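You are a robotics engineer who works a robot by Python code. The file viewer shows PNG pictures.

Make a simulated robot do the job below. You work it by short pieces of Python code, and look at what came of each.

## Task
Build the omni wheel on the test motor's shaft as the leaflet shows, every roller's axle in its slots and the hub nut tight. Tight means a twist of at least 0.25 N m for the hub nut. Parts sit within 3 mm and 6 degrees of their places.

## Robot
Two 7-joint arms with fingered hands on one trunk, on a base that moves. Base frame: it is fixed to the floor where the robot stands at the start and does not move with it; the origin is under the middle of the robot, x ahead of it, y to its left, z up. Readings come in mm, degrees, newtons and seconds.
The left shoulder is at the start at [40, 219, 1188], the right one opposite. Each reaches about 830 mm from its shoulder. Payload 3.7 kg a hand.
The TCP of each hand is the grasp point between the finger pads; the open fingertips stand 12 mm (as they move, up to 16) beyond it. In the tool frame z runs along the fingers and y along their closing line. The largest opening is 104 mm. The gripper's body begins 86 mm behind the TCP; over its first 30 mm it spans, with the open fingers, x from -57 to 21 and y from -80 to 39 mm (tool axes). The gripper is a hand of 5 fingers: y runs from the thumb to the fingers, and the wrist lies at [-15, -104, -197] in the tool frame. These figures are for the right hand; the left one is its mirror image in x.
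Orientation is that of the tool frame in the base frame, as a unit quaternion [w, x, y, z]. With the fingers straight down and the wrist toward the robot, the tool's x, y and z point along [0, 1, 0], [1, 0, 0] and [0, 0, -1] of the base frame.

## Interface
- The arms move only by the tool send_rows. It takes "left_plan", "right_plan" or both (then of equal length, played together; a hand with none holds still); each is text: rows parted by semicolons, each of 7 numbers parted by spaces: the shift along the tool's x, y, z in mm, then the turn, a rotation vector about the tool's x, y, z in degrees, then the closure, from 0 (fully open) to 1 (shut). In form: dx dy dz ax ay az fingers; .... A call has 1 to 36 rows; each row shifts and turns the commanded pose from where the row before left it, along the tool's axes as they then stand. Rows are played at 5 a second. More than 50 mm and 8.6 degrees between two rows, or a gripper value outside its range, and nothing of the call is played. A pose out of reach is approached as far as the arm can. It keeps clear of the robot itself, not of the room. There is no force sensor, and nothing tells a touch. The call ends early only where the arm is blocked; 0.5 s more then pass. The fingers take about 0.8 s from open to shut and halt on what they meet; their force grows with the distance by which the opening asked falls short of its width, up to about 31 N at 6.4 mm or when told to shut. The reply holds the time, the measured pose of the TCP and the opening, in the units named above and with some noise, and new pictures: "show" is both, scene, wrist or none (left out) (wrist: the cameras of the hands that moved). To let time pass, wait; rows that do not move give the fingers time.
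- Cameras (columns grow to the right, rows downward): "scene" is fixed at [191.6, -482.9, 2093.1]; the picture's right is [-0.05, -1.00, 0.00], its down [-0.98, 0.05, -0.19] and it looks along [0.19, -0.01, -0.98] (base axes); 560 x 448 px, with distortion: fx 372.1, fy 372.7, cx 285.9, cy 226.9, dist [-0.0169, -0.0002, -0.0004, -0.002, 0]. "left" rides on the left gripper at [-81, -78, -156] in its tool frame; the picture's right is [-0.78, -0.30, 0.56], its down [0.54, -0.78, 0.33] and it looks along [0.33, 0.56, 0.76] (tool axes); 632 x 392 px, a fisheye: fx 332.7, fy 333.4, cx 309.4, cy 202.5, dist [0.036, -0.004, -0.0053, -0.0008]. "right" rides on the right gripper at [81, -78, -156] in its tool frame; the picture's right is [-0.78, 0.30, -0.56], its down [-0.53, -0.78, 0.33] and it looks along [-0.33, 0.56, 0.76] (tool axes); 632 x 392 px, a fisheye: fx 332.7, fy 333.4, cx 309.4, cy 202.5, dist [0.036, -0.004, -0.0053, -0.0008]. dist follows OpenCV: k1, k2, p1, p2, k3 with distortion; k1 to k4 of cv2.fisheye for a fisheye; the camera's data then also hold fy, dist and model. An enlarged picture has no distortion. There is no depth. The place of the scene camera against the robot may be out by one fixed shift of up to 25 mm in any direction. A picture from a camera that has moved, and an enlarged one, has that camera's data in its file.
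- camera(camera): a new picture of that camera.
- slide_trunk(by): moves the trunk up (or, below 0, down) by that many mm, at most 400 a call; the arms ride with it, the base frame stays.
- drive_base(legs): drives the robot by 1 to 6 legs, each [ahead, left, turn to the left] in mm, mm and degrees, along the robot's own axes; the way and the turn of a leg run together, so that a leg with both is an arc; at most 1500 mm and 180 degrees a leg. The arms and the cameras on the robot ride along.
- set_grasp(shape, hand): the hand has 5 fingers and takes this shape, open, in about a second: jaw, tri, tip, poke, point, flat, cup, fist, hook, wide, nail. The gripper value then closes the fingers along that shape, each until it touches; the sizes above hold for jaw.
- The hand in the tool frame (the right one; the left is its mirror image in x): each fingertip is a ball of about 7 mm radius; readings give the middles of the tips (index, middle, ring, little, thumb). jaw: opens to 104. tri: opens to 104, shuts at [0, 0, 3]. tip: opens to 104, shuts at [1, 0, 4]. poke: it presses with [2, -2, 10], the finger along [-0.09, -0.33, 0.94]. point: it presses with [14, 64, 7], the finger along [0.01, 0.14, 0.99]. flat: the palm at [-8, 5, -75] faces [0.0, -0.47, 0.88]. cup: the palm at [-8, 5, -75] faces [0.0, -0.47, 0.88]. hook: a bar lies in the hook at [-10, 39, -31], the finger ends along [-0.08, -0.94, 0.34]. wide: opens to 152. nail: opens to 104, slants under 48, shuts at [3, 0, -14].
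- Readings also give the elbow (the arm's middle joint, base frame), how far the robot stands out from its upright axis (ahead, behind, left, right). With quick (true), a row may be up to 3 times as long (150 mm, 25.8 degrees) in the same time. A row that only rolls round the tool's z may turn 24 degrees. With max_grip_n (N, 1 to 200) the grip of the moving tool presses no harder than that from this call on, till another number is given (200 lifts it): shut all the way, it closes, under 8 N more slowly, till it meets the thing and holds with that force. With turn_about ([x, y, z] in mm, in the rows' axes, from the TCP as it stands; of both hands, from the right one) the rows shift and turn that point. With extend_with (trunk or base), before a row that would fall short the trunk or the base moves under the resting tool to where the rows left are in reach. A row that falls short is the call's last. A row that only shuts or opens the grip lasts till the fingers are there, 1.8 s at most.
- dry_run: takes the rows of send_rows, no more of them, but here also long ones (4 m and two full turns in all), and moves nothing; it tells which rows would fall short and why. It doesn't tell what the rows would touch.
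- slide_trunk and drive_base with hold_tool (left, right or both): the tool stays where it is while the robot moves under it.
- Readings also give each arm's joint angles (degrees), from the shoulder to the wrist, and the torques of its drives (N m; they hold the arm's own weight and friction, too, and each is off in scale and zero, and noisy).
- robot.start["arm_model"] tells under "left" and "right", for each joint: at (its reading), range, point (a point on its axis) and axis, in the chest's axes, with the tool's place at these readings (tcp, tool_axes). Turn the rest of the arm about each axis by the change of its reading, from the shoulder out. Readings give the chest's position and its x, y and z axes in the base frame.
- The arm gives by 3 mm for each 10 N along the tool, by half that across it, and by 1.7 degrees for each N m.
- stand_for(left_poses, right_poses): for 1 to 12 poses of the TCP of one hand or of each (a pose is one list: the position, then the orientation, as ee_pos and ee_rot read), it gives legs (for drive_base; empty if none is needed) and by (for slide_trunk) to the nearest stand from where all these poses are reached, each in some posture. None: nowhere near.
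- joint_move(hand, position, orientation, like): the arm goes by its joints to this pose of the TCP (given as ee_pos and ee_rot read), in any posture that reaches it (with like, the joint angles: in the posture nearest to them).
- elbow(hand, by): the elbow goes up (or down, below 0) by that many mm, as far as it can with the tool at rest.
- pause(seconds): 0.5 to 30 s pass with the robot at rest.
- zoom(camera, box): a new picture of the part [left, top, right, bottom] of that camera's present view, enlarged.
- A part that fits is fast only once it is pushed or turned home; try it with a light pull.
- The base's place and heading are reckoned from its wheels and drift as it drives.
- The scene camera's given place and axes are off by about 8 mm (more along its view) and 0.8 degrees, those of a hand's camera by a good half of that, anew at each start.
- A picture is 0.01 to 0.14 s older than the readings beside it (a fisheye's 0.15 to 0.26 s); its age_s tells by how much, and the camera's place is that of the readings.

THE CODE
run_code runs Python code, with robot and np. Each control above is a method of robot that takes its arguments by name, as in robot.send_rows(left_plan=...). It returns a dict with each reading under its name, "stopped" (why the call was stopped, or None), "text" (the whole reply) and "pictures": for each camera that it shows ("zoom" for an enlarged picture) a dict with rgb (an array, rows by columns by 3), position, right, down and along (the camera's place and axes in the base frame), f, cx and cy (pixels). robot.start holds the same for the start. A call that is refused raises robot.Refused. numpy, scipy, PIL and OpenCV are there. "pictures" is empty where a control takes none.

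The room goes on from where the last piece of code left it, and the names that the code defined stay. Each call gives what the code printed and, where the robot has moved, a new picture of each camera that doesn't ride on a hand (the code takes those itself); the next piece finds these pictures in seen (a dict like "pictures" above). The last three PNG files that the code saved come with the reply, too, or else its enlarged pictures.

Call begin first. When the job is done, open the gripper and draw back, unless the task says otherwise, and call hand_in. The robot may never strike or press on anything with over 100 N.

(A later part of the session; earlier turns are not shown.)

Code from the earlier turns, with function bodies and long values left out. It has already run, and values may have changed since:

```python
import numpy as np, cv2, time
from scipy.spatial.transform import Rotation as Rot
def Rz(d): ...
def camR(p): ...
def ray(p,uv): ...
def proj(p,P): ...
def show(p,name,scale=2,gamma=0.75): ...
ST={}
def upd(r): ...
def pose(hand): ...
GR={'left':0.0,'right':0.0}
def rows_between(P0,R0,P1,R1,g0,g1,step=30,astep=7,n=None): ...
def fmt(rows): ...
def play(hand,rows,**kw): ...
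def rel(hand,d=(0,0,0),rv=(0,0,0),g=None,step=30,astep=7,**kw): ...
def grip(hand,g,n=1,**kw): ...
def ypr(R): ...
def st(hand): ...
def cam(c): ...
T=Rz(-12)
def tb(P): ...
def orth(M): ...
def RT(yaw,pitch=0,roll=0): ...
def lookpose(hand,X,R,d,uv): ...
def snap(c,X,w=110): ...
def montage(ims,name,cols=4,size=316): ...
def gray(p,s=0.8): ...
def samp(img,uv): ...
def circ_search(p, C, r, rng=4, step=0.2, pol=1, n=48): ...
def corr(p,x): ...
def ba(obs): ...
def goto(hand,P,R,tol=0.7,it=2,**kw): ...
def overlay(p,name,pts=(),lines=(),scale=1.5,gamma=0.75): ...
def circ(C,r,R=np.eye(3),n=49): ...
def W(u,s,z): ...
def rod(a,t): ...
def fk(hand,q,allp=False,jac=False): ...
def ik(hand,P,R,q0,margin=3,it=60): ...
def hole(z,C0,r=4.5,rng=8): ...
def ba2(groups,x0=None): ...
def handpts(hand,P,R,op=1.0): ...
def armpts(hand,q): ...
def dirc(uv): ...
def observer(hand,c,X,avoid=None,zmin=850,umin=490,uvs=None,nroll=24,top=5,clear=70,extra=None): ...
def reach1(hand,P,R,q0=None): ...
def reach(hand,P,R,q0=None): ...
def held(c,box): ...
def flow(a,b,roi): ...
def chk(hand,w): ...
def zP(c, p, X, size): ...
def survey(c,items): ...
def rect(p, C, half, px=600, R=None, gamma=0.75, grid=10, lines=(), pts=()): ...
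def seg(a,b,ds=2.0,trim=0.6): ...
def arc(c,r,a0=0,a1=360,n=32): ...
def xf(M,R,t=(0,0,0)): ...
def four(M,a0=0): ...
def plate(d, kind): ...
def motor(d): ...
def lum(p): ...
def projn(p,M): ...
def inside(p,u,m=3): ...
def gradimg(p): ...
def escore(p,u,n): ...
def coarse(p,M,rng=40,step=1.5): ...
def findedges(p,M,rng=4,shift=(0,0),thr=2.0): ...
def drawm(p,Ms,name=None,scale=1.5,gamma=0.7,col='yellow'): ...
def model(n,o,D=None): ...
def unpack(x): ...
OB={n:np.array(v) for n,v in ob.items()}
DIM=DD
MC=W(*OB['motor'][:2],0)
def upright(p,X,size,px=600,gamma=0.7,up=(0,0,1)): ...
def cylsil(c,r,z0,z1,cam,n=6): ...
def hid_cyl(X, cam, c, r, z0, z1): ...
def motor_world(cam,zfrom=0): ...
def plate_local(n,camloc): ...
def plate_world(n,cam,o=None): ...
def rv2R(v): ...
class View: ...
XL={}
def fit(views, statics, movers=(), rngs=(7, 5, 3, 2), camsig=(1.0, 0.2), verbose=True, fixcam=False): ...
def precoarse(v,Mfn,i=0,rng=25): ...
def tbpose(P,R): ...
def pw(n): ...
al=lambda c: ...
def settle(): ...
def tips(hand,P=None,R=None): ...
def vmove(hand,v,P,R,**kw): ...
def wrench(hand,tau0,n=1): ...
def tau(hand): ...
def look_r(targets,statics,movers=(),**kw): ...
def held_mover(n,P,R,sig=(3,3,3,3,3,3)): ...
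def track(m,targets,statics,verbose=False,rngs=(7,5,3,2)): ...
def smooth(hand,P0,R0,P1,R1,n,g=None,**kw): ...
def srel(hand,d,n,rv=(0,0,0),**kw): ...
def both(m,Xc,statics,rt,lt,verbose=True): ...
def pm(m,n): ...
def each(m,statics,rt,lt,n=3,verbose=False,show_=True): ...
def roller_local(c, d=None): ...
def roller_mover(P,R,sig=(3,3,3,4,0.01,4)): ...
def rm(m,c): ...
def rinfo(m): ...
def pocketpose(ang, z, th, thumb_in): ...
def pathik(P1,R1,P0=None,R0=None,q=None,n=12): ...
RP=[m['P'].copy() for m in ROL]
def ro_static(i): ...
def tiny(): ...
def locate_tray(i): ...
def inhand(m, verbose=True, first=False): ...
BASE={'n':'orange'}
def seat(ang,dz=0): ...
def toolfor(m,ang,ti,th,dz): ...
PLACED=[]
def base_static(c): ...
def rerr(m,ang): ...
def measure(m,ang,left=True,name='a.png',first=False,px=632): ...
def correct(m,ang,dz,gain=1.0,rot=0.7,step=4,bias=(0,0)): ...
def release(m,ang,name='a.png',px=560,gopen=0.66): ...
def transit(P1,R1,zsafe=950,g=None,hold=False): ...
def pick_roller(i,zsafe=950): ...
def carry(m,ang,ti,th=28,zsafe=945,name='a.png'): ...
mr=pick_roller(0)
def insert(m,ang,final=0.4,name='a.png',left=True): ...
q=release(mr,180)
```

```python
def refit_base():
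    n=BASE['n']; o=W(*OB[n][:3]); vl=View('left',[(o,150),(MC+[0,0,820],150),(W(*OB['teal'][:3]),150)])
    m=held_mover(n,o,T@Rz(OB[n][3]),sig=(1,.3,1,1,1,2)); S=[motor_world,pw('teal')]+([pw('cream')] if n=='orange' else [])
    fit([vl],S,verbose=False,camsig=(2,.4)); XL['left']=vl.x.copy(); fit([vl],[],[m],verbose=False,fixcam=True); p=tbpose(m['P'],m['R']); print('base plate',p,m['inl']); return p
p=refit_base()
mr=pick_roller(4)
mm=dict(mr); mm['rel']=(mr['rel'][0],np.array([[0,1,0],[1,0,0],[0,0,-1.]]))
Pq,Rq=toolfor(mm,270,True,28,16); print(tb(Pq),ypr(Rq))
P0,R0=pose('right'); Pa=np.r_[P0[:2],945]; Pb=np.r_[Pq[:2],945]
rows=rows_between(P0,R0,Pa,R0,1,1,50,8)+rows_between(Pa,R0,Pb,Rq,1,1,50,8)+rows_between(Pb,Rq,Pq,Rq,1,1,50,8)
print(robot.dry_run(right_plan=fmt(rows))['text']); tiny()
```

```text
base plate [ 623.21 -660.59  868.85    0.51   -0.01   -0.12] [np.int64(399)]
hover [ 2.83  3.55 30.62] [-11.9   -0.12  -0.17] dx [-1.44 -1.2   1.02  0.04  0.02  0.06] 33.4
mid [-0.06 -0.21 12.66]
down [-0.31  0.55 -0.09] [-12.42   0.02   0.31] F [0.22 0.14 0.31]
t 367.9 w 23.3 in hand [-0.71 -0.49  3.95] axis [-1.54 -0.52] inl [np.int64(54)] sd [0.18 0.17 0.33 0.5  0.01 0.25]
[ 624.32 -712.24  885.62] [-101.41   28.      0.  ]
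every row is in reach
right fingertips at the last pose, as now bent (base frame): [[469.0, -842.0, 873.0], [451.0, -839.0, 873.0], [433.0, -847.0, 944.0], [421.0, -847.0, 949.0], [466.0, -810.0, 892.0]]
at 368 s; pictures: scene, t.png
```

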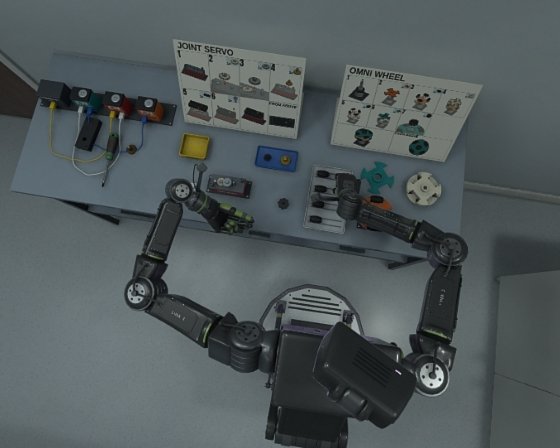

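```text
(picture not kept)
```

```python
vr=carry(mr,270,True,zsafe=965)
```

```text
right P [ 463.2 -825.5  886.8] ypr [-101.59   27.79   -0.03] w 22.0 q [86, 38, -88, 96, 82, -97, 148] t 376.8
t 376.8 w 22.0 R: rad,ax,z,yaw,tilt [-0.13  1.68 15.42  0.7  -0.41] [np.int64(125)]
   both: [-0.1   1.51 15.1   0.5  -0.04] [np.int64(126), np.int64(156)]
at 377 s; pictures: scene, a.png
```

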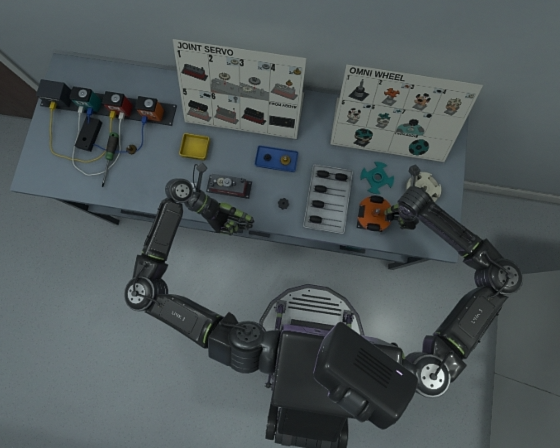

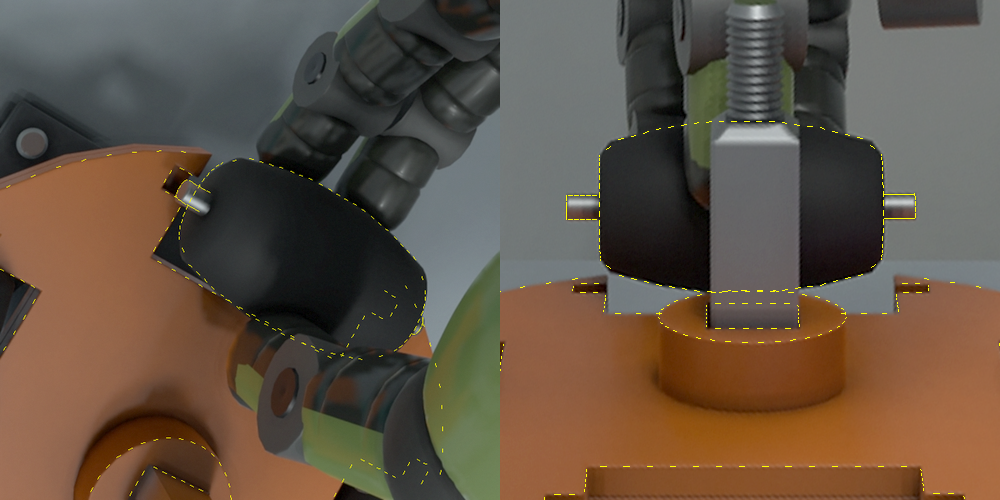

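```python
vr=insert(mr,270,final=0.9)
```

```text
t 377.9 w 22.2 R: rad,ax,z,yaw,tilt [-0.08  0.2  12.74  1.18 -2.06] [np.int64(124)]
   both: [-0.06  0.24 12.88  1.16 -1.29] [np.int64(126), np.int64(149)]
t 379.2 w 22.5 R: rad,ax,z,yaw,tilt [0.68 0.4  6.78 0.61 0.68] [np.int64(105)]
   both: [0.67 0.1  6.81 0.85 2.32] [np.int64(90), np.int64(104)]
t 380.3 w 22.5 R: rad,ax,z,yaw,tilt [ 0.45  0.94  7.37 -0.72  5.43] [np.int64(102)]
   both: [ 0.44  0.59  6.95 -0.56  5.71] [np.int64(92), np.int64(66)]
F [ 0.71 -1.16  1.75]
t 381.9 w 22.6 R: rad,ax,z,yaw,tilt [-0.68  0.38  1.51 -0.74  2.69] [np.int64(92)]
   both: [-0.69  0.11  1.18 -0.69  2.31] [np.int64(88), np.int64(70)]
at 382 s; pictures: scene, a.png
```

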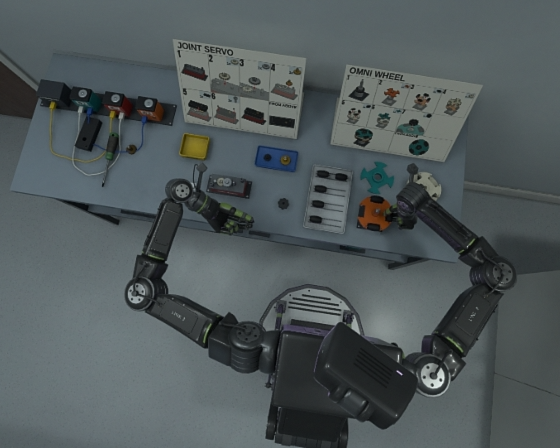

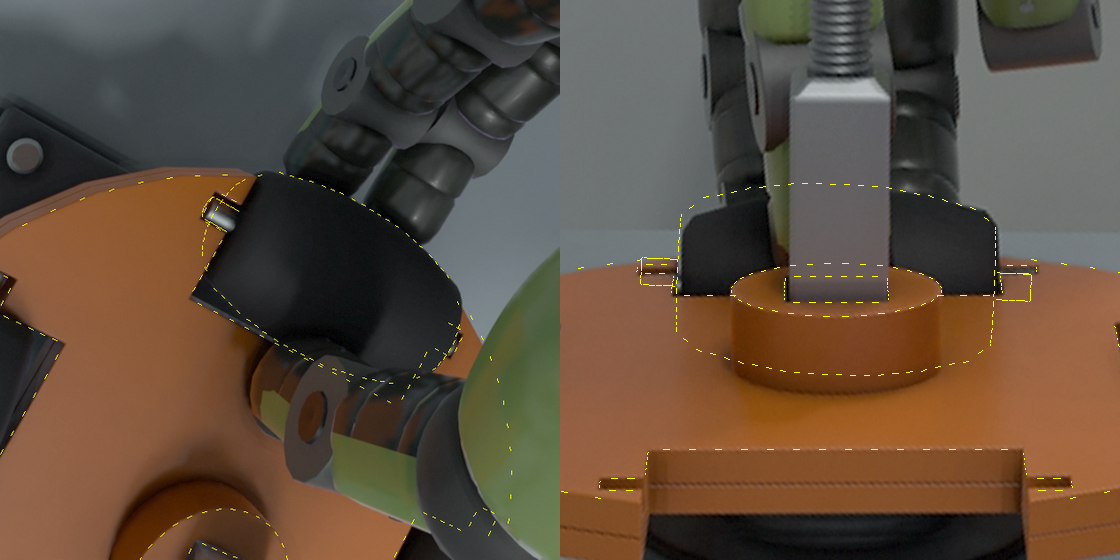

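```python
q=release(mr,270); PLACED.append(q); p=refit_base()
```

```text
released: rad,ax,z,yaw,tilt [ 0.15 -0.47  0.13 -0.43  0.06] [np.int64(117), np.int64(116)]
base plate [ 623.1  -660.22  869.02    0.28    0.     -1.41] [np.int64(404)]
at 387 s; pictures: scene, a.png
```

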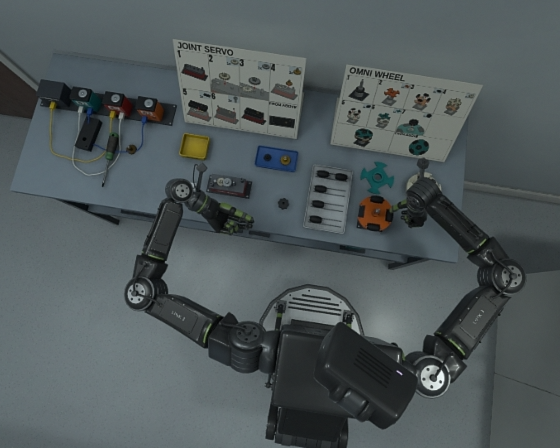

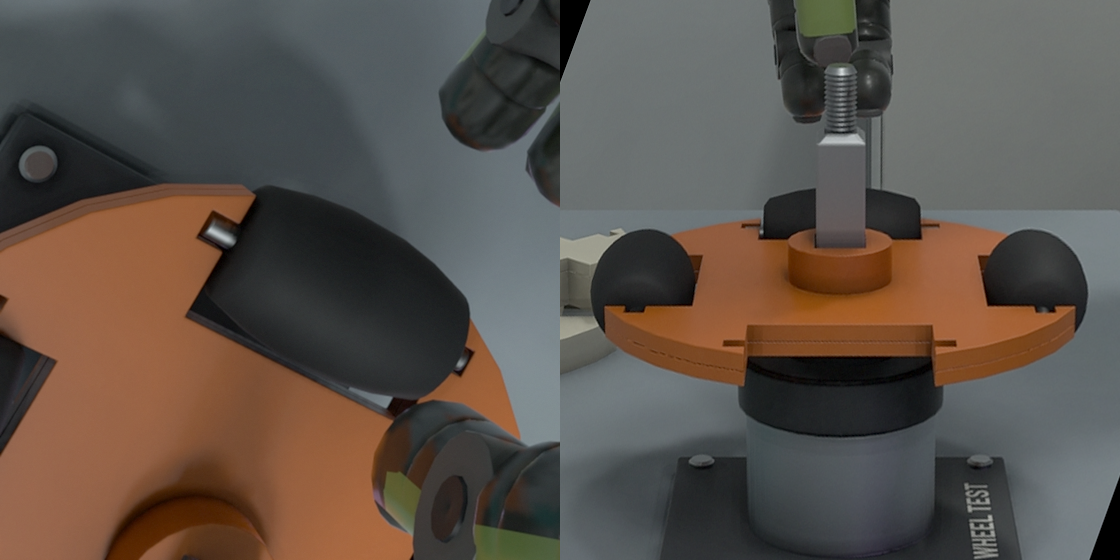

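```python
def hid_roller(X,cam,m,pad=0.6):
    Xl=(X-m['P'])@m['R']; cl=m['R'].T@(cam-m['P']); d=cl-Xl; d/=np.linalg.norm(d,axis=1,keepdims=True)
    t0=-(Xl*d).sum(1); t=np.maximum(t0[:,None]+np.linspace(-24,24,25)[None],0.8); S=Xl[:,None]+t[...,None]*d[:,None]
    return ((np.abs(S[...,1])<21+pad*.3)&(np.hypot(S[...,0],S[...,2])<12.7-4.2*(np.abs(S[...,1])/21)**2.5+pad)).any(1)
def hid_base(X,cam):
    n=BASE['n']; o=OB[n]; R=T@Rz(o[3]); c=W(*o[:3]); Xl=(X-c)@R; cl=R.T@(cam-c); d=DIM[n]
    t=-Xl[:,2]/(cl[2]-Xl[:,2]); Q=Xl+t[:,None]*(cl-Xl); a=np.abs(Q[:,:2]); mx=a.max(1); mn=a.min(1)
    pocket=(mx>d['ri']+.4)&(mn<d['hw']-.4); slot=(np.abs(mx-d['rs'])<d['sw']-.3)&(mn<d['sd']-.3)
    h_=(Xl[:,2]<0)&(np.hypot(Q[:,0],Q[:,1])<d['Ro']+.5)&~pocket&~slot
    return h_|hid_cyl(X,cam,c,13.4,c[2],c[2]+10.3)|hid_cyl(X,cam,c,7.5,c[2],905)|hid_cyl(X,cam,c,4.5,c[2],922)
CUR={}
def occl(X,c,cur=True):
    h_=np.zeros(len(X),bool)
    for q in PLACED+([CUR['m']] if cur and CUR.get('m') else []): h_|=hid_roller(X,c,q)
    return h_
def base_static(c):
    M=plate_world(BASE['n'],c); X=M[:,:3]
    return M[~(occl(X,c)|hid_cyl(X,c,MC,5.8,860,905)|hid_cyl(X,c,MC,4,860,922))]
def rmask(X,c): return ~(hid_base(X,c)|occl(X,c,False))
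def roller_mover(P,R,sig=(3,3,3,4,0.01,4)): return dict(fn=roller_local,P=np.array(P,float),R=np.array(R),sig=np.array(sig,float))
def placed_static(q):
    def f(c):
        M=rm(q,c); h_=hid_base(M[:,:3],c)
        for o in PLACED+([CUR['m']] if CUR.get('m') else []):
            if o is not q: h_|=hid_roller(M[:,:3],c,o)
        return M[~h_]
    return f
def motor_static(c):
    M=motor_world(c); X=M[:,:3]; z=OB[BASE['n']][2]
    return M[~(hid_cyl(X,c,MC,62,855,z+11)|((X[:,2]>858)&(X[:,2]<z+11)))]
def measure(m,ang,left=True,name='a.png',first=False,px=632):
    C,Rp=seat(ang); o=W(*OB[BASE['n']][:3]); P,R=pose('right'); Xr=P+R@m['rel'][0]
    m['P']=Xr; m['R']=R@m['rel'][1]; m['mask']=rmask; CUR['m']=m
    vr=View('right',[((Xr+C)/2,80),(o,160)]); S=[base_static,motor_static]
    precoarse(vr,base_static,1,15); fit([vr],S,verbose=False,camsig=(1.5,.12),rngs=(7,5)); Pt,Rt=vr.tool()
    m['P']=Pt+Rt@m['rel'][0]; m['R']=Rt@m['rel'][1]
    fit([vr],S,verbose=False,camsig=(1.5,.12),rngs=(5,3,2)); Pt,Rt=vr.tool()
    m['P']=Pt+Rt@m['rel'][0]; m['R']=Rt@m['rel'][1]
    fit([vr],[],[m],verbose=False,fixcam=True,rngs=(12,8,5,3,2) if first else (10,7,5,3,2)); s='t %s w %s rad,ax,z,yaw,tilt %s %d'%(ST['time_s'],ST['right_width'],rerr(m,ang),m['inl'][0])
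    ims=[]
    if left:
        vl=View('left',[((Xr+C)/2,90),(o,150)])
        fit([vl],S,verbose=False,camsig=(2,.3)); XL['left']=vl.x.copy()
        m2=dict(m); fit([vr,vl],[],[m2],verbose=False,fixcam=True,rngs=(5,4,3,2)); s+=' | both %s %s'%(rerr(m2,ang),[int(a) for a in m2['inl']])
        if m2['inl'][0]>0.7*m['inl'][0]: m.update(m2)
        M=rm(m,vl.pos()); ims=[drawm(upright(vl.pic(0),(Xr+C)/2,75,px),[M[rmask(M[:,:3],vl.pos())],base_static(vl.pos())],None,1)]
    print(s); m['rel']=(Rt.T@(m['P']-Pt),Rt.T@m['R']); m['tool']=(Pt,Rt); M=rm(m,vr.pos())
    if name: montage([drawm(vr.pic(0),[M[rmask(M[:,:3],vr.pos())],base_static(vr.pos())],None,1)]+ims,name,1+len(ims),px)
    CUR['m']=None
    return vr
def release(m,ang,name='a.png',px=560,gopen=0.66):
    play('right',[[0]*6+[g] for g in (0.8,0.76,0.72,0.69,gopen)]); settle()
    play('right',[[0,0,-d,0,0,0,gopen] for d in (2,4,7,10,10)]); rel('right',[0,0,15],step=8); settle()
    C,Rp=seat(ang); o=W(*OB[BASE['n']][:3]); q=roller_mover(C,Rp); q['mask']=rmask; CUR['m']=q
    vr=View('right',[(C,80),(o,160)]); vl=View('left',[(C,90),(o,150)])
    S=[base_static,motor_static]; precoarse(vr,base_static,1,15); fit([vr],S,verbose=False,camsig=(1.5,.15)); fit([vl],S,verbose=False,camsig=(2,.3))
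    fit([vr,vl],[],[q],verbose=False,fixcam=True,rngs=(7,4,3,2)); print('released: rad,ax,z,yaw,tilt',rerr(q,ang),q['inl']); CUR['m']=None
    montage([show(vr.pic(0),None,1),show(upright(vl.pic(1),o,140,px),None,1)],name,2,px)
    return q
def refit_base():
    n=BASE['n']; o=W(*OB[n][:3]); vl=View('left',[(o,150),(MC+[0,0,820],150),(W(*OB['teal'][:3]),150)])
    m=held_mover(n,o,T@Rz(OB[n][3]),sig=(.5,.3,.5,.5,.5,2)); m['mask']=lambda X,c:~(occl(X,c)|hid_cyl(X,c,MC,5.8,860,905)); S=[motor_static,pw('teal')]
    fit([vl],S,verbose=False,camsig=(2,.4)); XL['left']=vl.x.copy(); fit([vl],[],[m],verbose=False,fixcam=True,rngs=(4,3,2)); p=tbpose(m['P'],m['R']); print('base plate',p,m['inl']); return p
p=refit_base()
mr=pick_roller(6,zsafe=965); vr=carry(mr,90,True,zsafe=950)
```

```text
base plate [ 623.05 -660.65  869.07    0.28   -0.03    0.01] [np.int64(399)]
hover [ 2.16  1.35 30.73] [-11.86  -0.11  -0.34] dx [-2.17 -0.92 -0.09  0.04  0.08  0.05] 31.7
mid [ 0.37  0.44 13.36]
down [-0.01 -0.53  0.58] [-11.89   0.1    0.12] F [ 0.59 -0.28 -0.77]
t 400.8 w 22.2 in hand [ 1.45 -2.05  2.39] axis [-3.07 -6.38] inl [np.int64(29)] sd [0.26 0.26 0.49 0.68 0.01 0.34]
Traceback (most recent call last):
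  File "code77", line 65, in <module>
    mr=pick_roller(6,zsafe=965); vr=carry(mr,90,True,zsafe=950)
  File "code69", line 27, in pick_roller
    if m['inl'][0]<30 or abs(m['rel'][0][2]-4)>2: drawm(v.pic(0),[rm(m,v.pos())],'a.png',1); raise SystemExit('check the hold')
                                                                                             ^^^^^^^^^^^^^^^^^^^^^^^^^^^^^^^^^^
SystemExit: check the hold
at 401 s; pictures: scene, a.png
```

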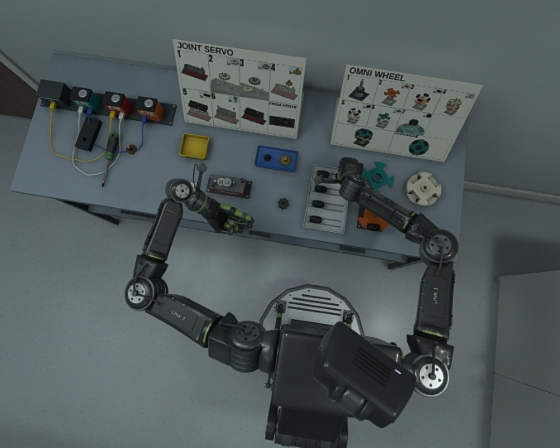

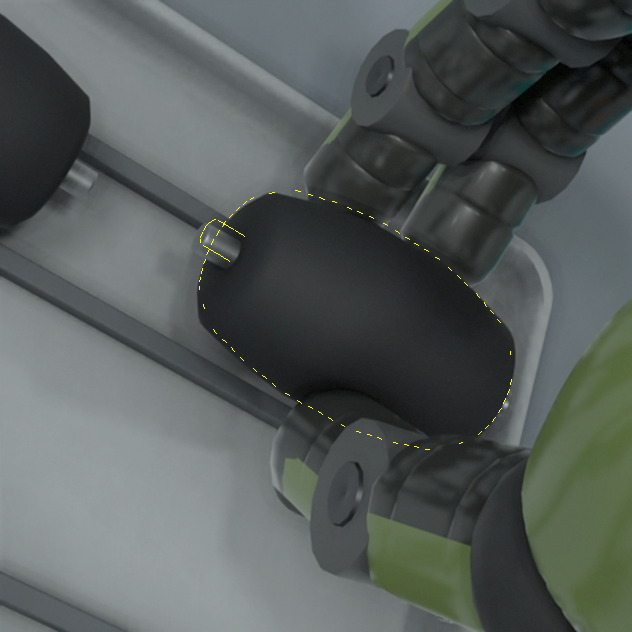

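```python
def inhand2(m,n=1):
    P,R=pose('right'); v=View('right',[(P+R@[0,0,4],75)]); Pt,Rt=v.tool(); best=None
    for yaw in (0,-6,6):
        for dy in (0,-1.5,1.5):
            mm=roller_mover(Pt+Rt@[m['rel'][0][0],dy,4],Rt@Rz(yaw)@np.array([[0,1,0],[1,0,0],[0,0,-1.]]))
            fit([v],[],[mm],verbose=False,fixcam=True,rngs=(10,7,5,3,2))
            if best is None or mm['inl'][0]>best['inl'][0]: best=mm
    m.update(best); m['rel']=(Rt.T@(m['P']-Pt),Rt.T@m['R']); a=m['rel'][1][:,1]
    print('t',ST['time_s'],'w',ST['right_width'],'in hand',m['rel'][0],'axis',np.degrees(a[1:]),'inl',m['inl'])
    return v
mr=roller_mover(RP[6],T); mr['rel']=(np.array([0.5,0,4]),np.eye(3))
v=inhand2(mr); settle(); v=inhand2(mr); print(ST['right_fingertips'])
vl=View('left',[(RP[6],100)])
montage([drawm(v.pic(0),[rm(mr,v.pos())],None,1),show(upright(vl.pic(0),RP[6]+[0,0,10],100,632),None,1)],'a.png',2,560)
```

```text
t 400.8 w 22.2 in hand [ 0.14 -0.84  5.32] axis [-3.04 -0.64] inl [np.int64(64)]
t 401.3 w 22.2 in hand [ 0.   -0.7   5.54] axis [-2.96 -0.35] inl [np.int64(64)]
[[9.0, 17.0, 4.5], [-7.3, 17.9, 2.5], [-24.8, -4.7, -66.5], [-37.0, -5.4, -69.8], [0.4, -17.8, 3.6]]
at 401 s; pictures: scene, a.png
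```

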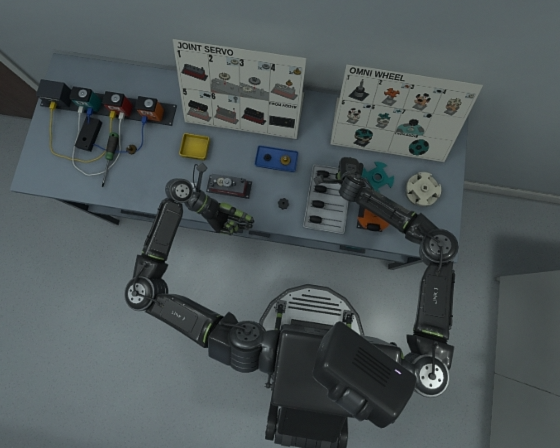

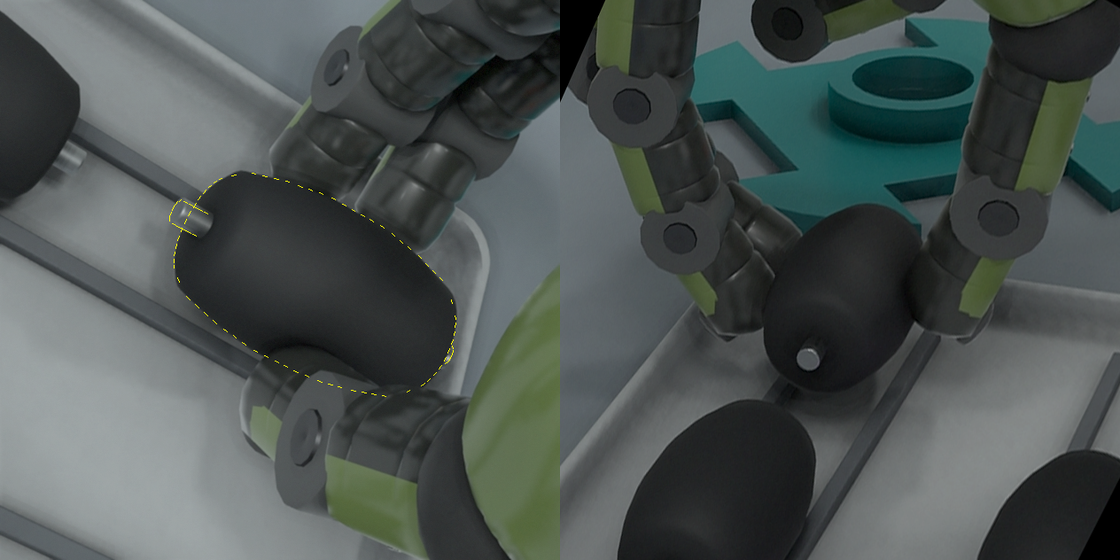

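```python
rel('right',[0,0,-7.5],step=3); settle()
play('right',[[0]*6+[g] for g in (0.8,0.76,0.73,0.705)]); settle()
rel('right',[0,0,-1.8]); settle()
v=inhand2(mr)
Pt,Rt=v.tool(); d=Rt@(mr['rel'][0]-[0,0,3.4]); print(d); rel('right',d*0.8); settle(); v=inhand2(mr)
grip('right',0.76,n=2,max_grip_n=6); grip('right',1.0,n=4); settle()
rel('right',[0,0,8],step=4); settle(); chk('right',18); v=inhand2(mr)
drawm(v.pic(0),[rm(mr,v.pos())],'a.png',0.7)
```

```text
t 406.2 w 30.8 in hand [-0.02 -0.52  2.63] axis [-2.06 -0.45] inl [np.int64(59)]
[-0.51  0.08  0.77]
t 407.1 w 30.8 in hand [0.13 0.6  3.87] axis [-1.26 -0.04] inl [np.int64(71)]
t 410.9 w 21.0 in hand [ 0.19 -0.59  4.15] axis [-1.74 -0.23] inl [np.int64(54)]
at 411 s; pictures: scene, a.png
```

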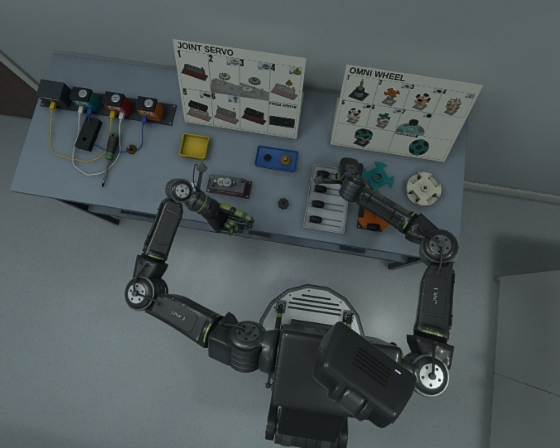

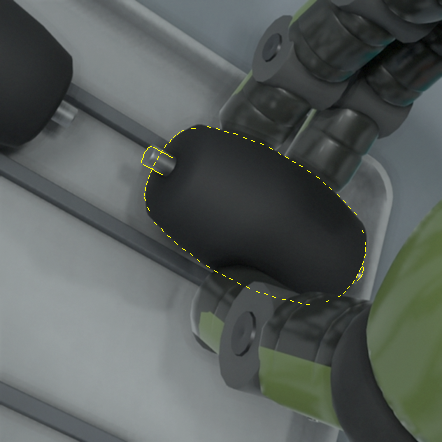

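```python
vr=carry(mr,90,True,zsafe=955)
```

```text
right P [ 484.2 -723.4  886.4] ypr [78.3  27.94  0.05] w 22.8 q [90, 19, -94, 80, 95, -78, -29] t 419.6
t 419.6 w 22.8 rad,ax,z,yaw,tilt [ 2.34  1.4  15.13  1.93 -1.17] 129 | both [ 2.34  1.41 15.35  1.77 -0.67] [126, 111]
at 420 s; pictures: scene, a.png
```

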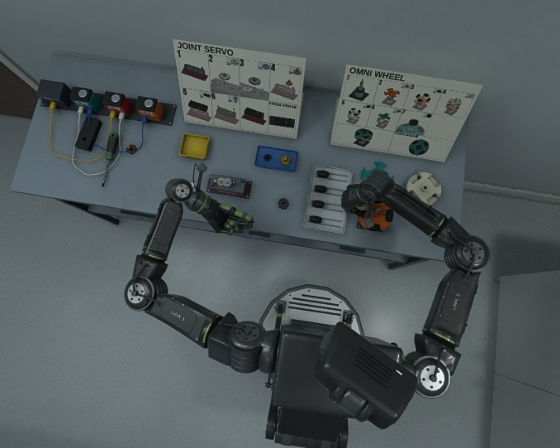

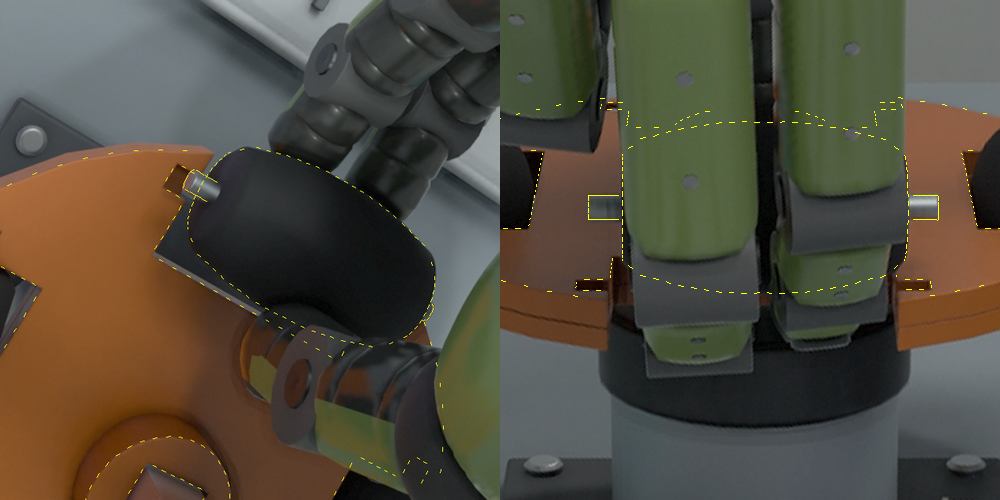

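```python
vr=insert(mr,90,final=0.9)
```

```text
t 420.8 w 22.8 rad,ax,z,yaw,tilt [-0.57  0.18 12.26  1.6  -1.25] 130 | both [-0.58  0.15 12.35  1.43 -1.21] [132, 111]
t 422.0 w 22.8 rad,ax,z,yaw,tilt [-0.16  0.14  6.24  0.36 -0.72] 107 | both [-0.16  0.13  6.31  0.21 -0.23] [111, 85]
F [ 0.06 -0.12  1.93]
t 423.5 w 20.6 rad,ax,z,yaw,tilt [-0.07  0.77  0.6  -0.37 -2.17] 86 | both [-0.09  0.49  0.25 -0.48 -1.87] [87, 47]
at 424 s; pictures: scene, a.png
```

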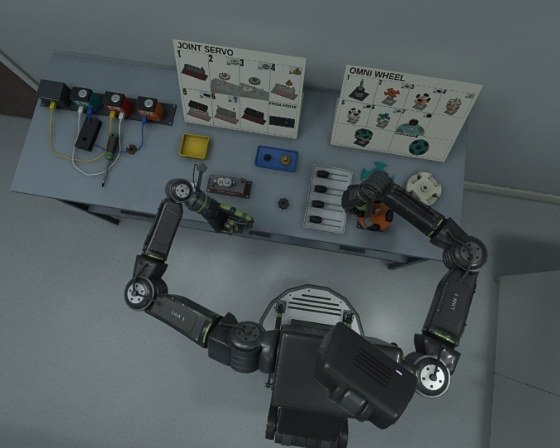

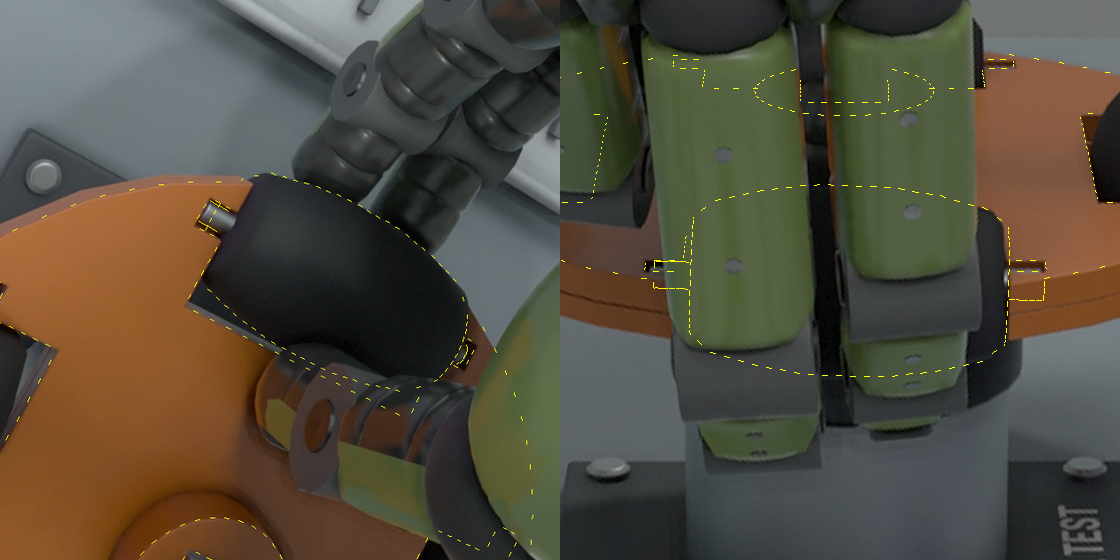

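```python
q=release(mr,90,px=400); PLACED.append(q)
transit(W(690,-745,990),RT(-5,10,0),zsafe=970,g=0.66); st('right')
o=W(*OB['orange'][:3]); vr=View('right',[(o,150),(W(*OB['cream'][:3]),150)]); vl=View('left',[(o,150)])
fit([vr,vl],[base_static,motor_static],camsig=(2,.3))
for q,a in zip(PLACED,(0,180,270,90)):
    q['mask']=lambda X,c:~hid_base(X,c); fit([vr,vl],[],[q],verbose=False,fixcam=True,rngs=(4,3,2)); print(a,rerr(q,a),q['inl'])
montage([rect(vr.pic(0),o,70,630),show(upright(vl.pic(0),o,140,630),None,1)],'b.png',2,630)
```

```text
released: rad,ax,z,yaw,tilt [-0.22 -0.02 -0.15  0.14  0.27] [np.int64(103), np.int64(131)]
right P [ 521.4 -871.6  990.3] ypr [-4.88  9.98 -0.02] w 35.0 q [101, 43, -92, 91, 80, -76, 43] t 434.1
<string>:3: RuntimeWarning: invalid value encountered in sqrt
 view right dx [-0.88 -1.74  0.49  0.13 -0.06 -0.39]  [-1: 237/259]
 view left dx [-5.42  2.27 -2.14  0.22  0.24 -0.22]  [-1: 274/301]
0 [-0.08 -0.53  0.22 -0.05  0.52] [np.int64(72), np.int64(28)]
180 [-0.44  0.48  0.09  0.08 -0.22] [np.int64(65), np.int64(28)]
270 [-0.2  -0.57  0.15 -1.37 -0.26] [np.int64(67), np.int64(38)]
90 [-0.12  0.15  0.03 -0.75  0.  ] [np.int64(70), np.int64(70)]
at 434 s; pictures: scene, a.png, b.png
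```

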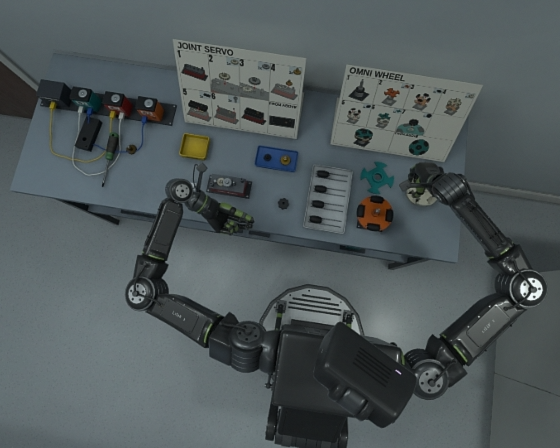

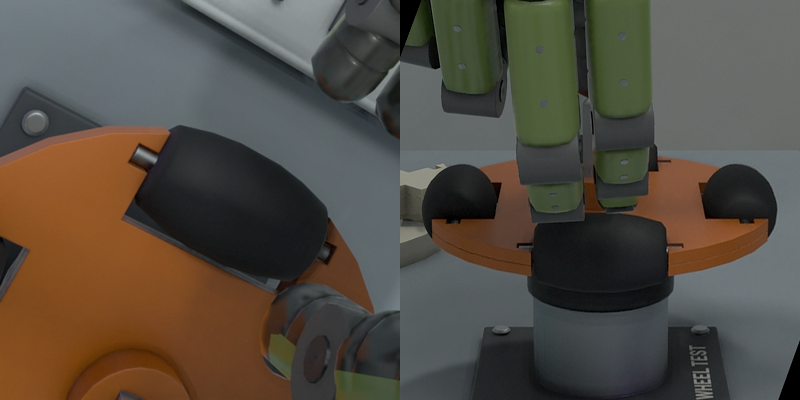

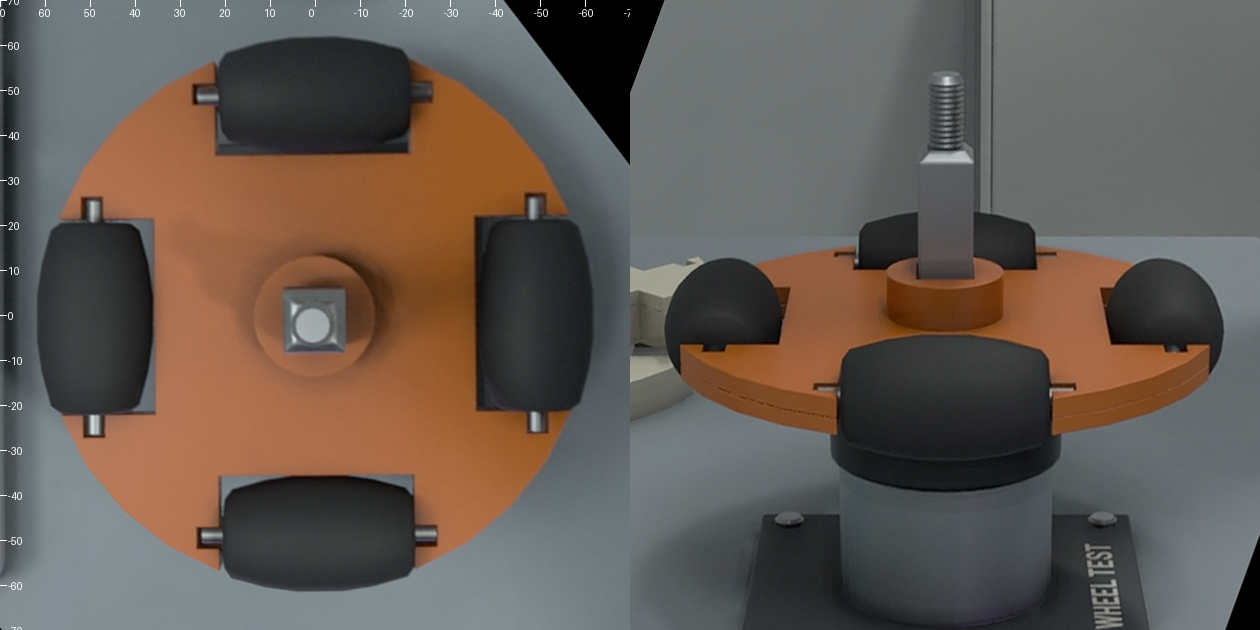

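```python
LOWER=list(PLACED)
Cc=W(*OB['cream'][:3]); Rg=RT(OB['cream'][3]-12)
transit(Cc+[0,0,45],Rg,zsafe=970,g=0.32); st('right'); print(ST['right_fingertips'])
vr=View('right',[(Cc,160),(W(*OB['teal'][:3]),150)]); precoarse(vr,pw('cream'),0,15); fit([vr],[pw('cream'),pw('teal')],camsig=(1.5,.12)); Pt,Rt=vr.tool(); print(tb(Pt)-tb(Cc),ypr(Rt))
vl=View('left',[(Cc+[0,0,40],170)])
montage([overlay(vr.pic(0),None,tips('right',Pt,Rt),scale=1),overlay(upright(vl.pic(0),Cc+[0,0,35],150,632),None,tips('right',Pt,Rt),scale=1)],'a.png',2,632)
```

```text
right P [ 562.8 -968.8  873. ] ypr [34.46  0.11  0.2 ] w 70.3 q [80, 47, -82, 64, 104, -56, -35] t 438.7
[[9.6, 41.7, 3.6], [-8.6, 41.9, 3.5], [-25.6, -6.6, -54.4], [-36.8, -7.9, -61.8], [0.1, -43.3, 2.6]]
 view right dx [-0.53 -0.5   2.32 -0.05 -0.05  0.11]  [-1: 471/492]
[ 0.08  0.82 45.61] [34.41  0.14 -0.02]
at 439 s; pictures: scene, a.png
```

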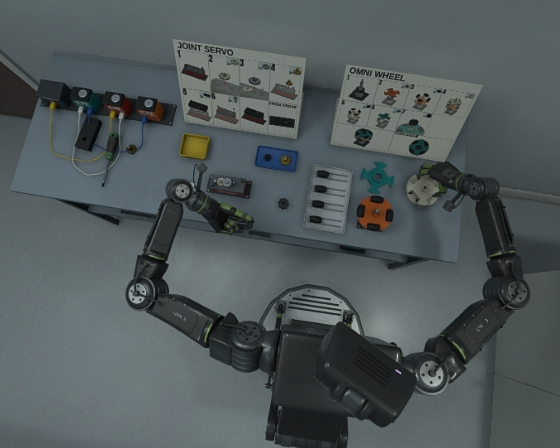

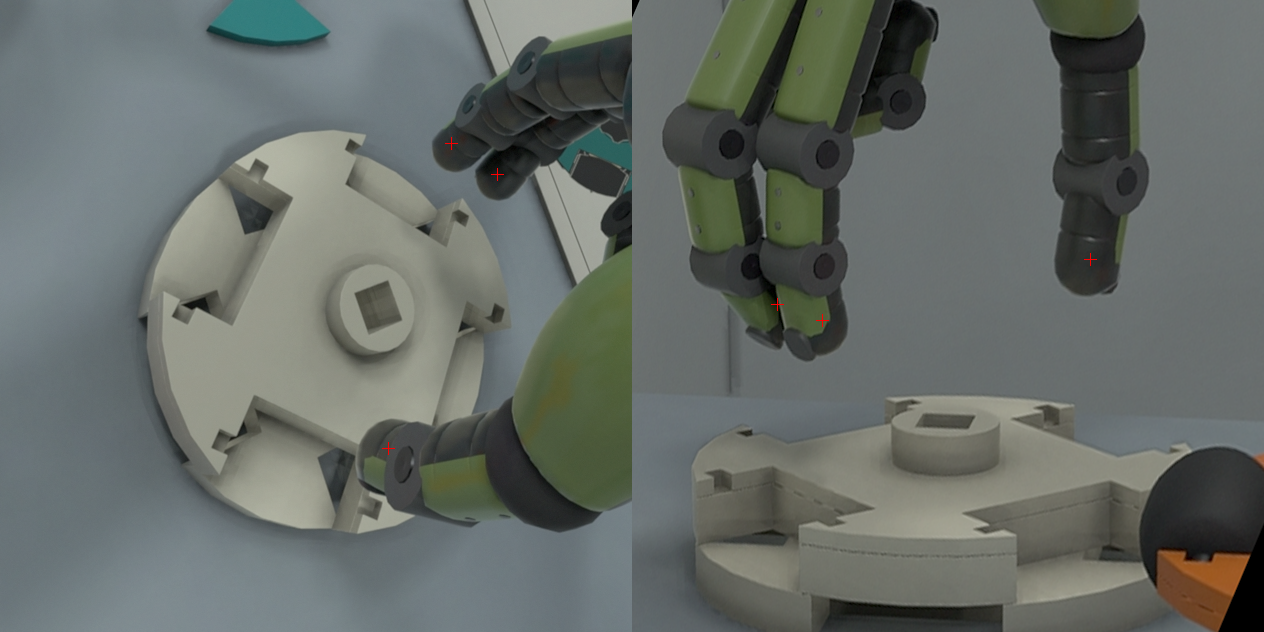

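```python
vmove('right',vr,Cc+[0,0,20],Rg,g=0.2,step=8); settle(); t0=tau('right')
vr=View('right',[(Cc,160),(W(*OB['teal'][:3]),150)]); precoarse(vr,pw('cream'),0,15); fit([vr],[pw('cream'),pw('teal')],camsig=(1.5,.12)); Pt,Rt=vr.tool(); print(tb(Pt)-tb(Cc),ypr(Rt),ST['right_width'])
vmove('right',vr,Cc+[0,0,-2],Rg,step=5); settle(); print('F',wrench('right',t0))
vr=View('right',[(Cc,160),(W(*OB['teal'][:3]),150)]); precoarse(vr,pw('cream'),0,15); fit([vr],[pw('cream'),pw('teal')],camsig=(1.5,.12)); Pt,Rt=vr.tool(); print(tb(Pt)-tb(Cc),ypr(Rt))
grip('right',0.31,n=3,max_grip_n=14); grip('right',0.5,n=4); grip('right',1.0); settle(); st('right'); print(ST['right_fingertips'])
mc=held_mover('cream',Cc,T@Rz(OB['cream'][3])); mc['rel']=(Rt.T@(Cc-Pt),Rt.T@mc['R'])
def inhand_plate(m,n,size=160):
    P,R=pose('right'); v=View('right',[(P+R@m['rel'][0],size)]); Pt,Rt=v.tool(); m['P']=Pt+Rt@m['rel'][0]; m['R']=Rt@m['rel'][1]
    fit([v],[],[m],verbose=False,fixcam=True,rngs=(10,7,5,3,2)); m['rel']=(Rt.T@(m['P']-Pt),Rt.T@m['R'])
    print('t',ST['time_s'],'w',ST['right_width'],'in hand',m['rel'][0],'pose',tbpose(m['P'],m['R']),m['inl']); return v
v=inhand_plate(mc,'cream')
rel('right',[0,0,6],step=2); settle(); print('F',wrench('right',t0))
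for i in range(4):
    v=inhand_plate(mc,'cream'); upd(robot.pause(seconds=1.5))
v=inhand_plate(mc,'cream'); vl=View('left',[(Cc+[0,0,20],170)])
montage([drawm(v.pic(0),[pm(mc,'cream')],None,1),show(upright(vl.pic(0),Cc+[0,0,5],150,632),None,1)],'a.png',2,560)
```

```text
view right dx [-0.16 -0.94  0.63 -0.05  0.02  0.04]  [-1: 482/512]
[-1.3  -0.25 20.18] [34.4   0.12 -0.02] 84.5
F [ 0.36  0.62 -0.24]
 view right dx [ 0.71 -0.4   1.54  0.03 -0.04  0.01]  [-1: 502/556]
[ 0.48  0.57 -2.48] [34.4   0.16 -0.  ]
right P [ 562.7 -968.2  824.3] ypr [34.31  0.05  0.1 ] w 66.8 q [75, 45, -83, 61, 105, -51, -39] t 445.7
[[9.1, 39.4, 4.3], [-8.4, 39.7, 3.3], [-24.5, -5.2, -66.6], [-37.8, -6.4, -71.1], [0.3, -39.4, 2.6]]
t 445.7 w 66.8 in hand [ 0.31 -0.62 -2.95] pose [ 751.04 -830.98  827.37   46.46    0.02   -0.1 ] [np.int64(190)]
F [-0.17  0.25 -2.06]
t 447.3 w 66.8 in hand [ 0.36 -0.61 -2.81] pose [ 753.09 -831.22  833.45   46.51    0.07   -0.35] [np.int64(192)]
t 448.8 w 66.8 in hand [ 0.34 -0.61 -2.81] pose [ 753.08 -831.21  833.34   46.5     0.09   -0.39] [np.int64(192)]
t 450.3 w 66.8 in hand [ 0.34 -0.61 -2.82] pose [ 753.07 -831.23  833.34   46.5     0.1    -0.38] [np.int64(191)]
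t 451.8 w 66.8 in hand [ 0.34 -0.63 -2.86] pose [ 753.06 -831.25  833.38   46.49    0.1    -0.39] [np.int64(191)]
t 453.3 w 66.8 in hand [ 0.32 -0.64 -2.85] pose [ 753.07 -831.25  833.37   46.5     0.1    -0.38] [np.int64(188)]
at 453 s; pictures: scene, a.png
```

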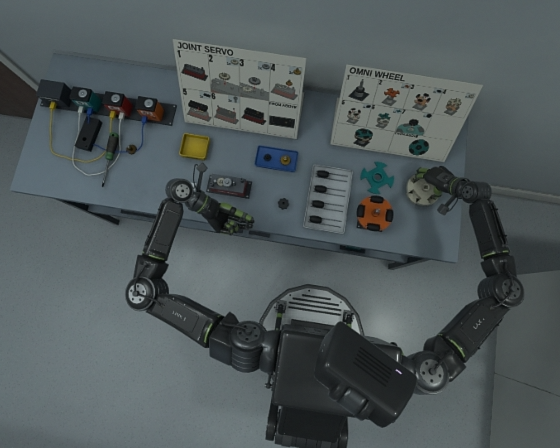

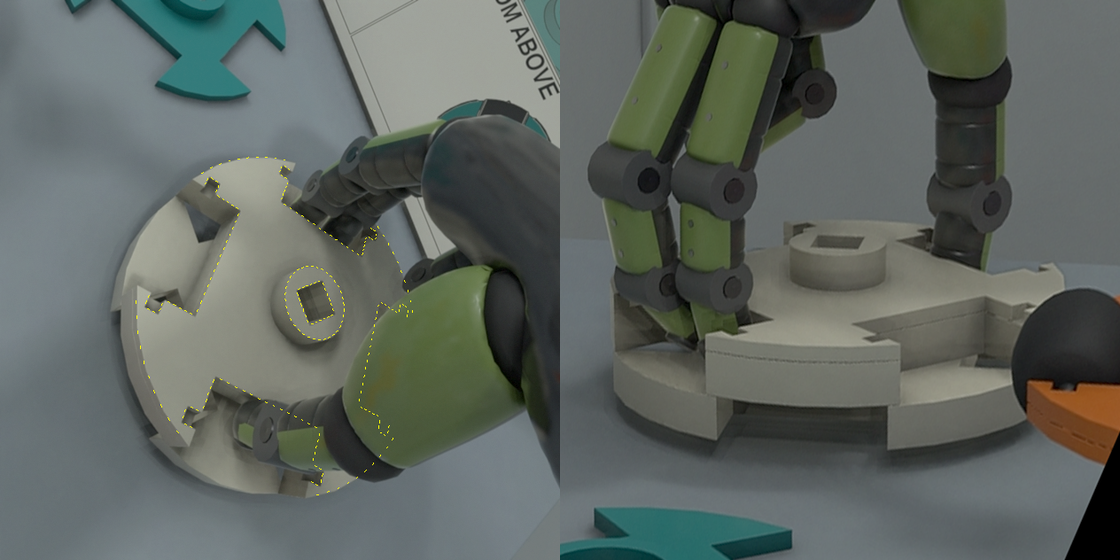

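```python
def plate_goal(m,C,Rw):
    R=Rw@m['rel'][1].T; return C-R@m['rel'][0],R
SC=W(623.0,-660.7,0)
Pq,Rq=plate_goal(mc,SC+[0,0,957],T@Rz(45.3)); transit(Pq,Rq,zsafe=958,hold=60); st('right')
def lower_static(c):
    m=CUR.get('p'); M=np.vstack([base_static(c),motor_static(c)]+[placed_static(q)(c) for q in PLACED])
    if m is not None: M=M[~hid_cyl(M[:,:3],c,m['P'],62,m['P'][2]-m['h'],m['P'][2]+1)]
    return M
def meas_plate(m,n,h_,goal,name='a.png',px=560,size=150):
    P,R=pose('right'); m['P']=P+R@m['rel'][0]; m['R']=R@m['rel'][1]; m['h']=h_; CUR['p']=m; o=W(*OB[BASE['n']][:3])
    vr=View('right',[(m['P'],160),(MC+[0,0,830],170)]); vl=View('left',[((m['P']+o)/2,170),(MC+[0,0,820],140)])
    S=[lower_static]+([pw('teal')] if n=='cream' else [])
    fit([vl],S,verbose=False,camsig=(2,.3)); XL['left']=vl.x.copy()
    fit([vr],[],[m],verbose=False,fixcam=True,rngs=(10,7,5,3,2)); Pt,Rt=vr.tool(); m['rel']=(Rt.T@(m['P']-Pt),Rt.T@m['R'])
    ml=dict(m); best=None
    p=vl.pic(0); M=xf(m['fn'](m['R'].T@(vl.pos()-m['P'])),m['R'],m['P']); sh,sc=coarse(p,M,15,1.0); dd=np.linalg.norm(m['P']-vl.pos())
    ml['P']=vl.pos()+ray(p,proj(p,m['P'])+sh)[0]*dd
    fit([vl],[],[ml],verbose=False,fixcam=True,rngs=(5,4,3,2)); print(' left ',tbpose(ml['P'],ml['R'])-goal,ml['inl'])
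    vr.x[:3]+=camR(vr.full).T@(ml['P']-m['P'])*0.7; Pt,Rt=vr.tool(); m['P']=Pt+Rt@m['rel'][0]; m['R']=Rt@m['rel'][1]
    fit([vr,vl],S,[m],verbose=True,camsig=(2,.2),rngs=(6,4,3,2)); Pt,Rt=vr.tool(); m['rel']=(Rt.T@(m['P']-Pt),Rt.T@m['R']); m['tool']=(Pt,Rt)
    print(' both ',tbpose(m['P'],m['R'])-goal,'in hand',m['rel'][0],'w',ST['right_width'],'t',ST['time_s'])
    if name: montage([drawm(vr.pic(0),[pm(m,n),lower_static(vr.pos())],None,1),drawm(upright(vl.pic(0),(m['P']+o)/2,size,px),[pm(m,n),lower_static(vl.pos())],None,1)],name,2,px)
    CUR['p']=None
goalC=np.array([623.0,-660.7,896.0,45.3,0,0])
meas_plate(mc,'cream',27,goalC)
```

```text
right P [ 470.4 -778.5  956.3] ypr [33.28  0.06  0.36] w 66.6 q [94, 48, -89, 109, 82, -57, 19] t 460.2
 left  [-0.43 -1.69 60.1  -0.02  0.2   0.42] [np.int64(193)]
 view right dx [-2.52 -0.57  0.16  0.03  0.08 -0.1 ]  [-1: 249/576] [0: 278/340]
 view left dx [-4.87  2.47 -0.75  0.12  0.29 -0.39]  [-1: 809/982] [0: 198/230]
 both  [-0.44 -0.69 60.27 -0.17  0.15  0.43] in hand [-0.01 -0.64 -2.72] w 66.6 t 460.2
at 460 s; pictures: scene, a.png
```

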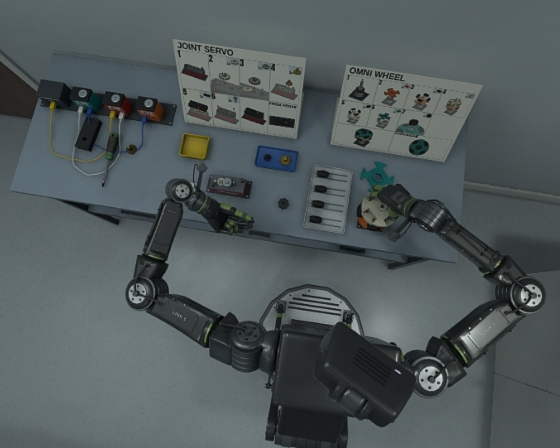

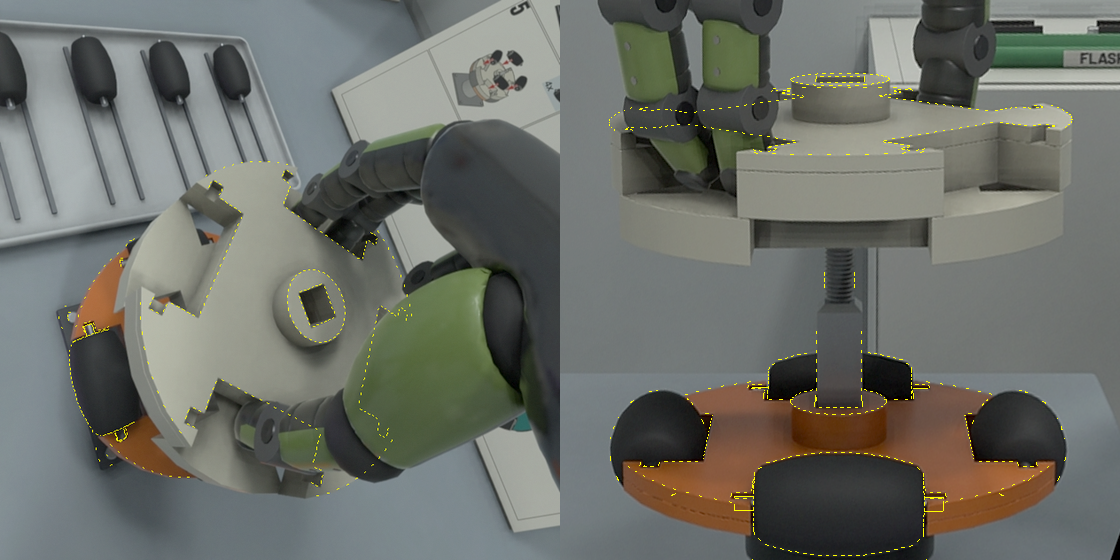

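```python
def corr_plate(m,goal,dz,gain=0.8,step=4):
    Pt,Rt=m['tool']; C=W(*goal[:3])+[0,0,dz]; Rw=T@Rz(goal[3]); dR=Rot.from_rotvec(Rot.from_matrix(Rw@m['R'].T).as_rotvec()*gain).as_matrix()
    d=C-m['P']; d[:2]*=gain; R1=dR@Rt; P1=m['P']+d-R1@m['rel'][0]
    play('right',rows_between(Pt,Rt,P1,R1,GR['right'],GR['right'],step,3)); settle()
corr_plate(mc,goalC,30); t0=tau('right'); meas_plate(mc,'cream',27,goalC,px=450)
```

```text
left  [-0.24  0.05 29.77  0.52  0.03 -0.13] [np.int64(203)]
 view right dx [-1.02 -0.47 -0.66  0.05  0.07 -0.01]  [-1: 172/492] [0: 353/423]
 view left dx [-4.29  2.06 -1.32  0.12  0.22 -0.31]  [-1: 701/866] [0: 202/236]
 both  [-0.2   0.69 29.92  0.36  0.04 -0.13] in hand [ 0.3  -0.78 -2.8 ] w 66.5 t 462.5
at 463 s; pictures: scene, a.png
```

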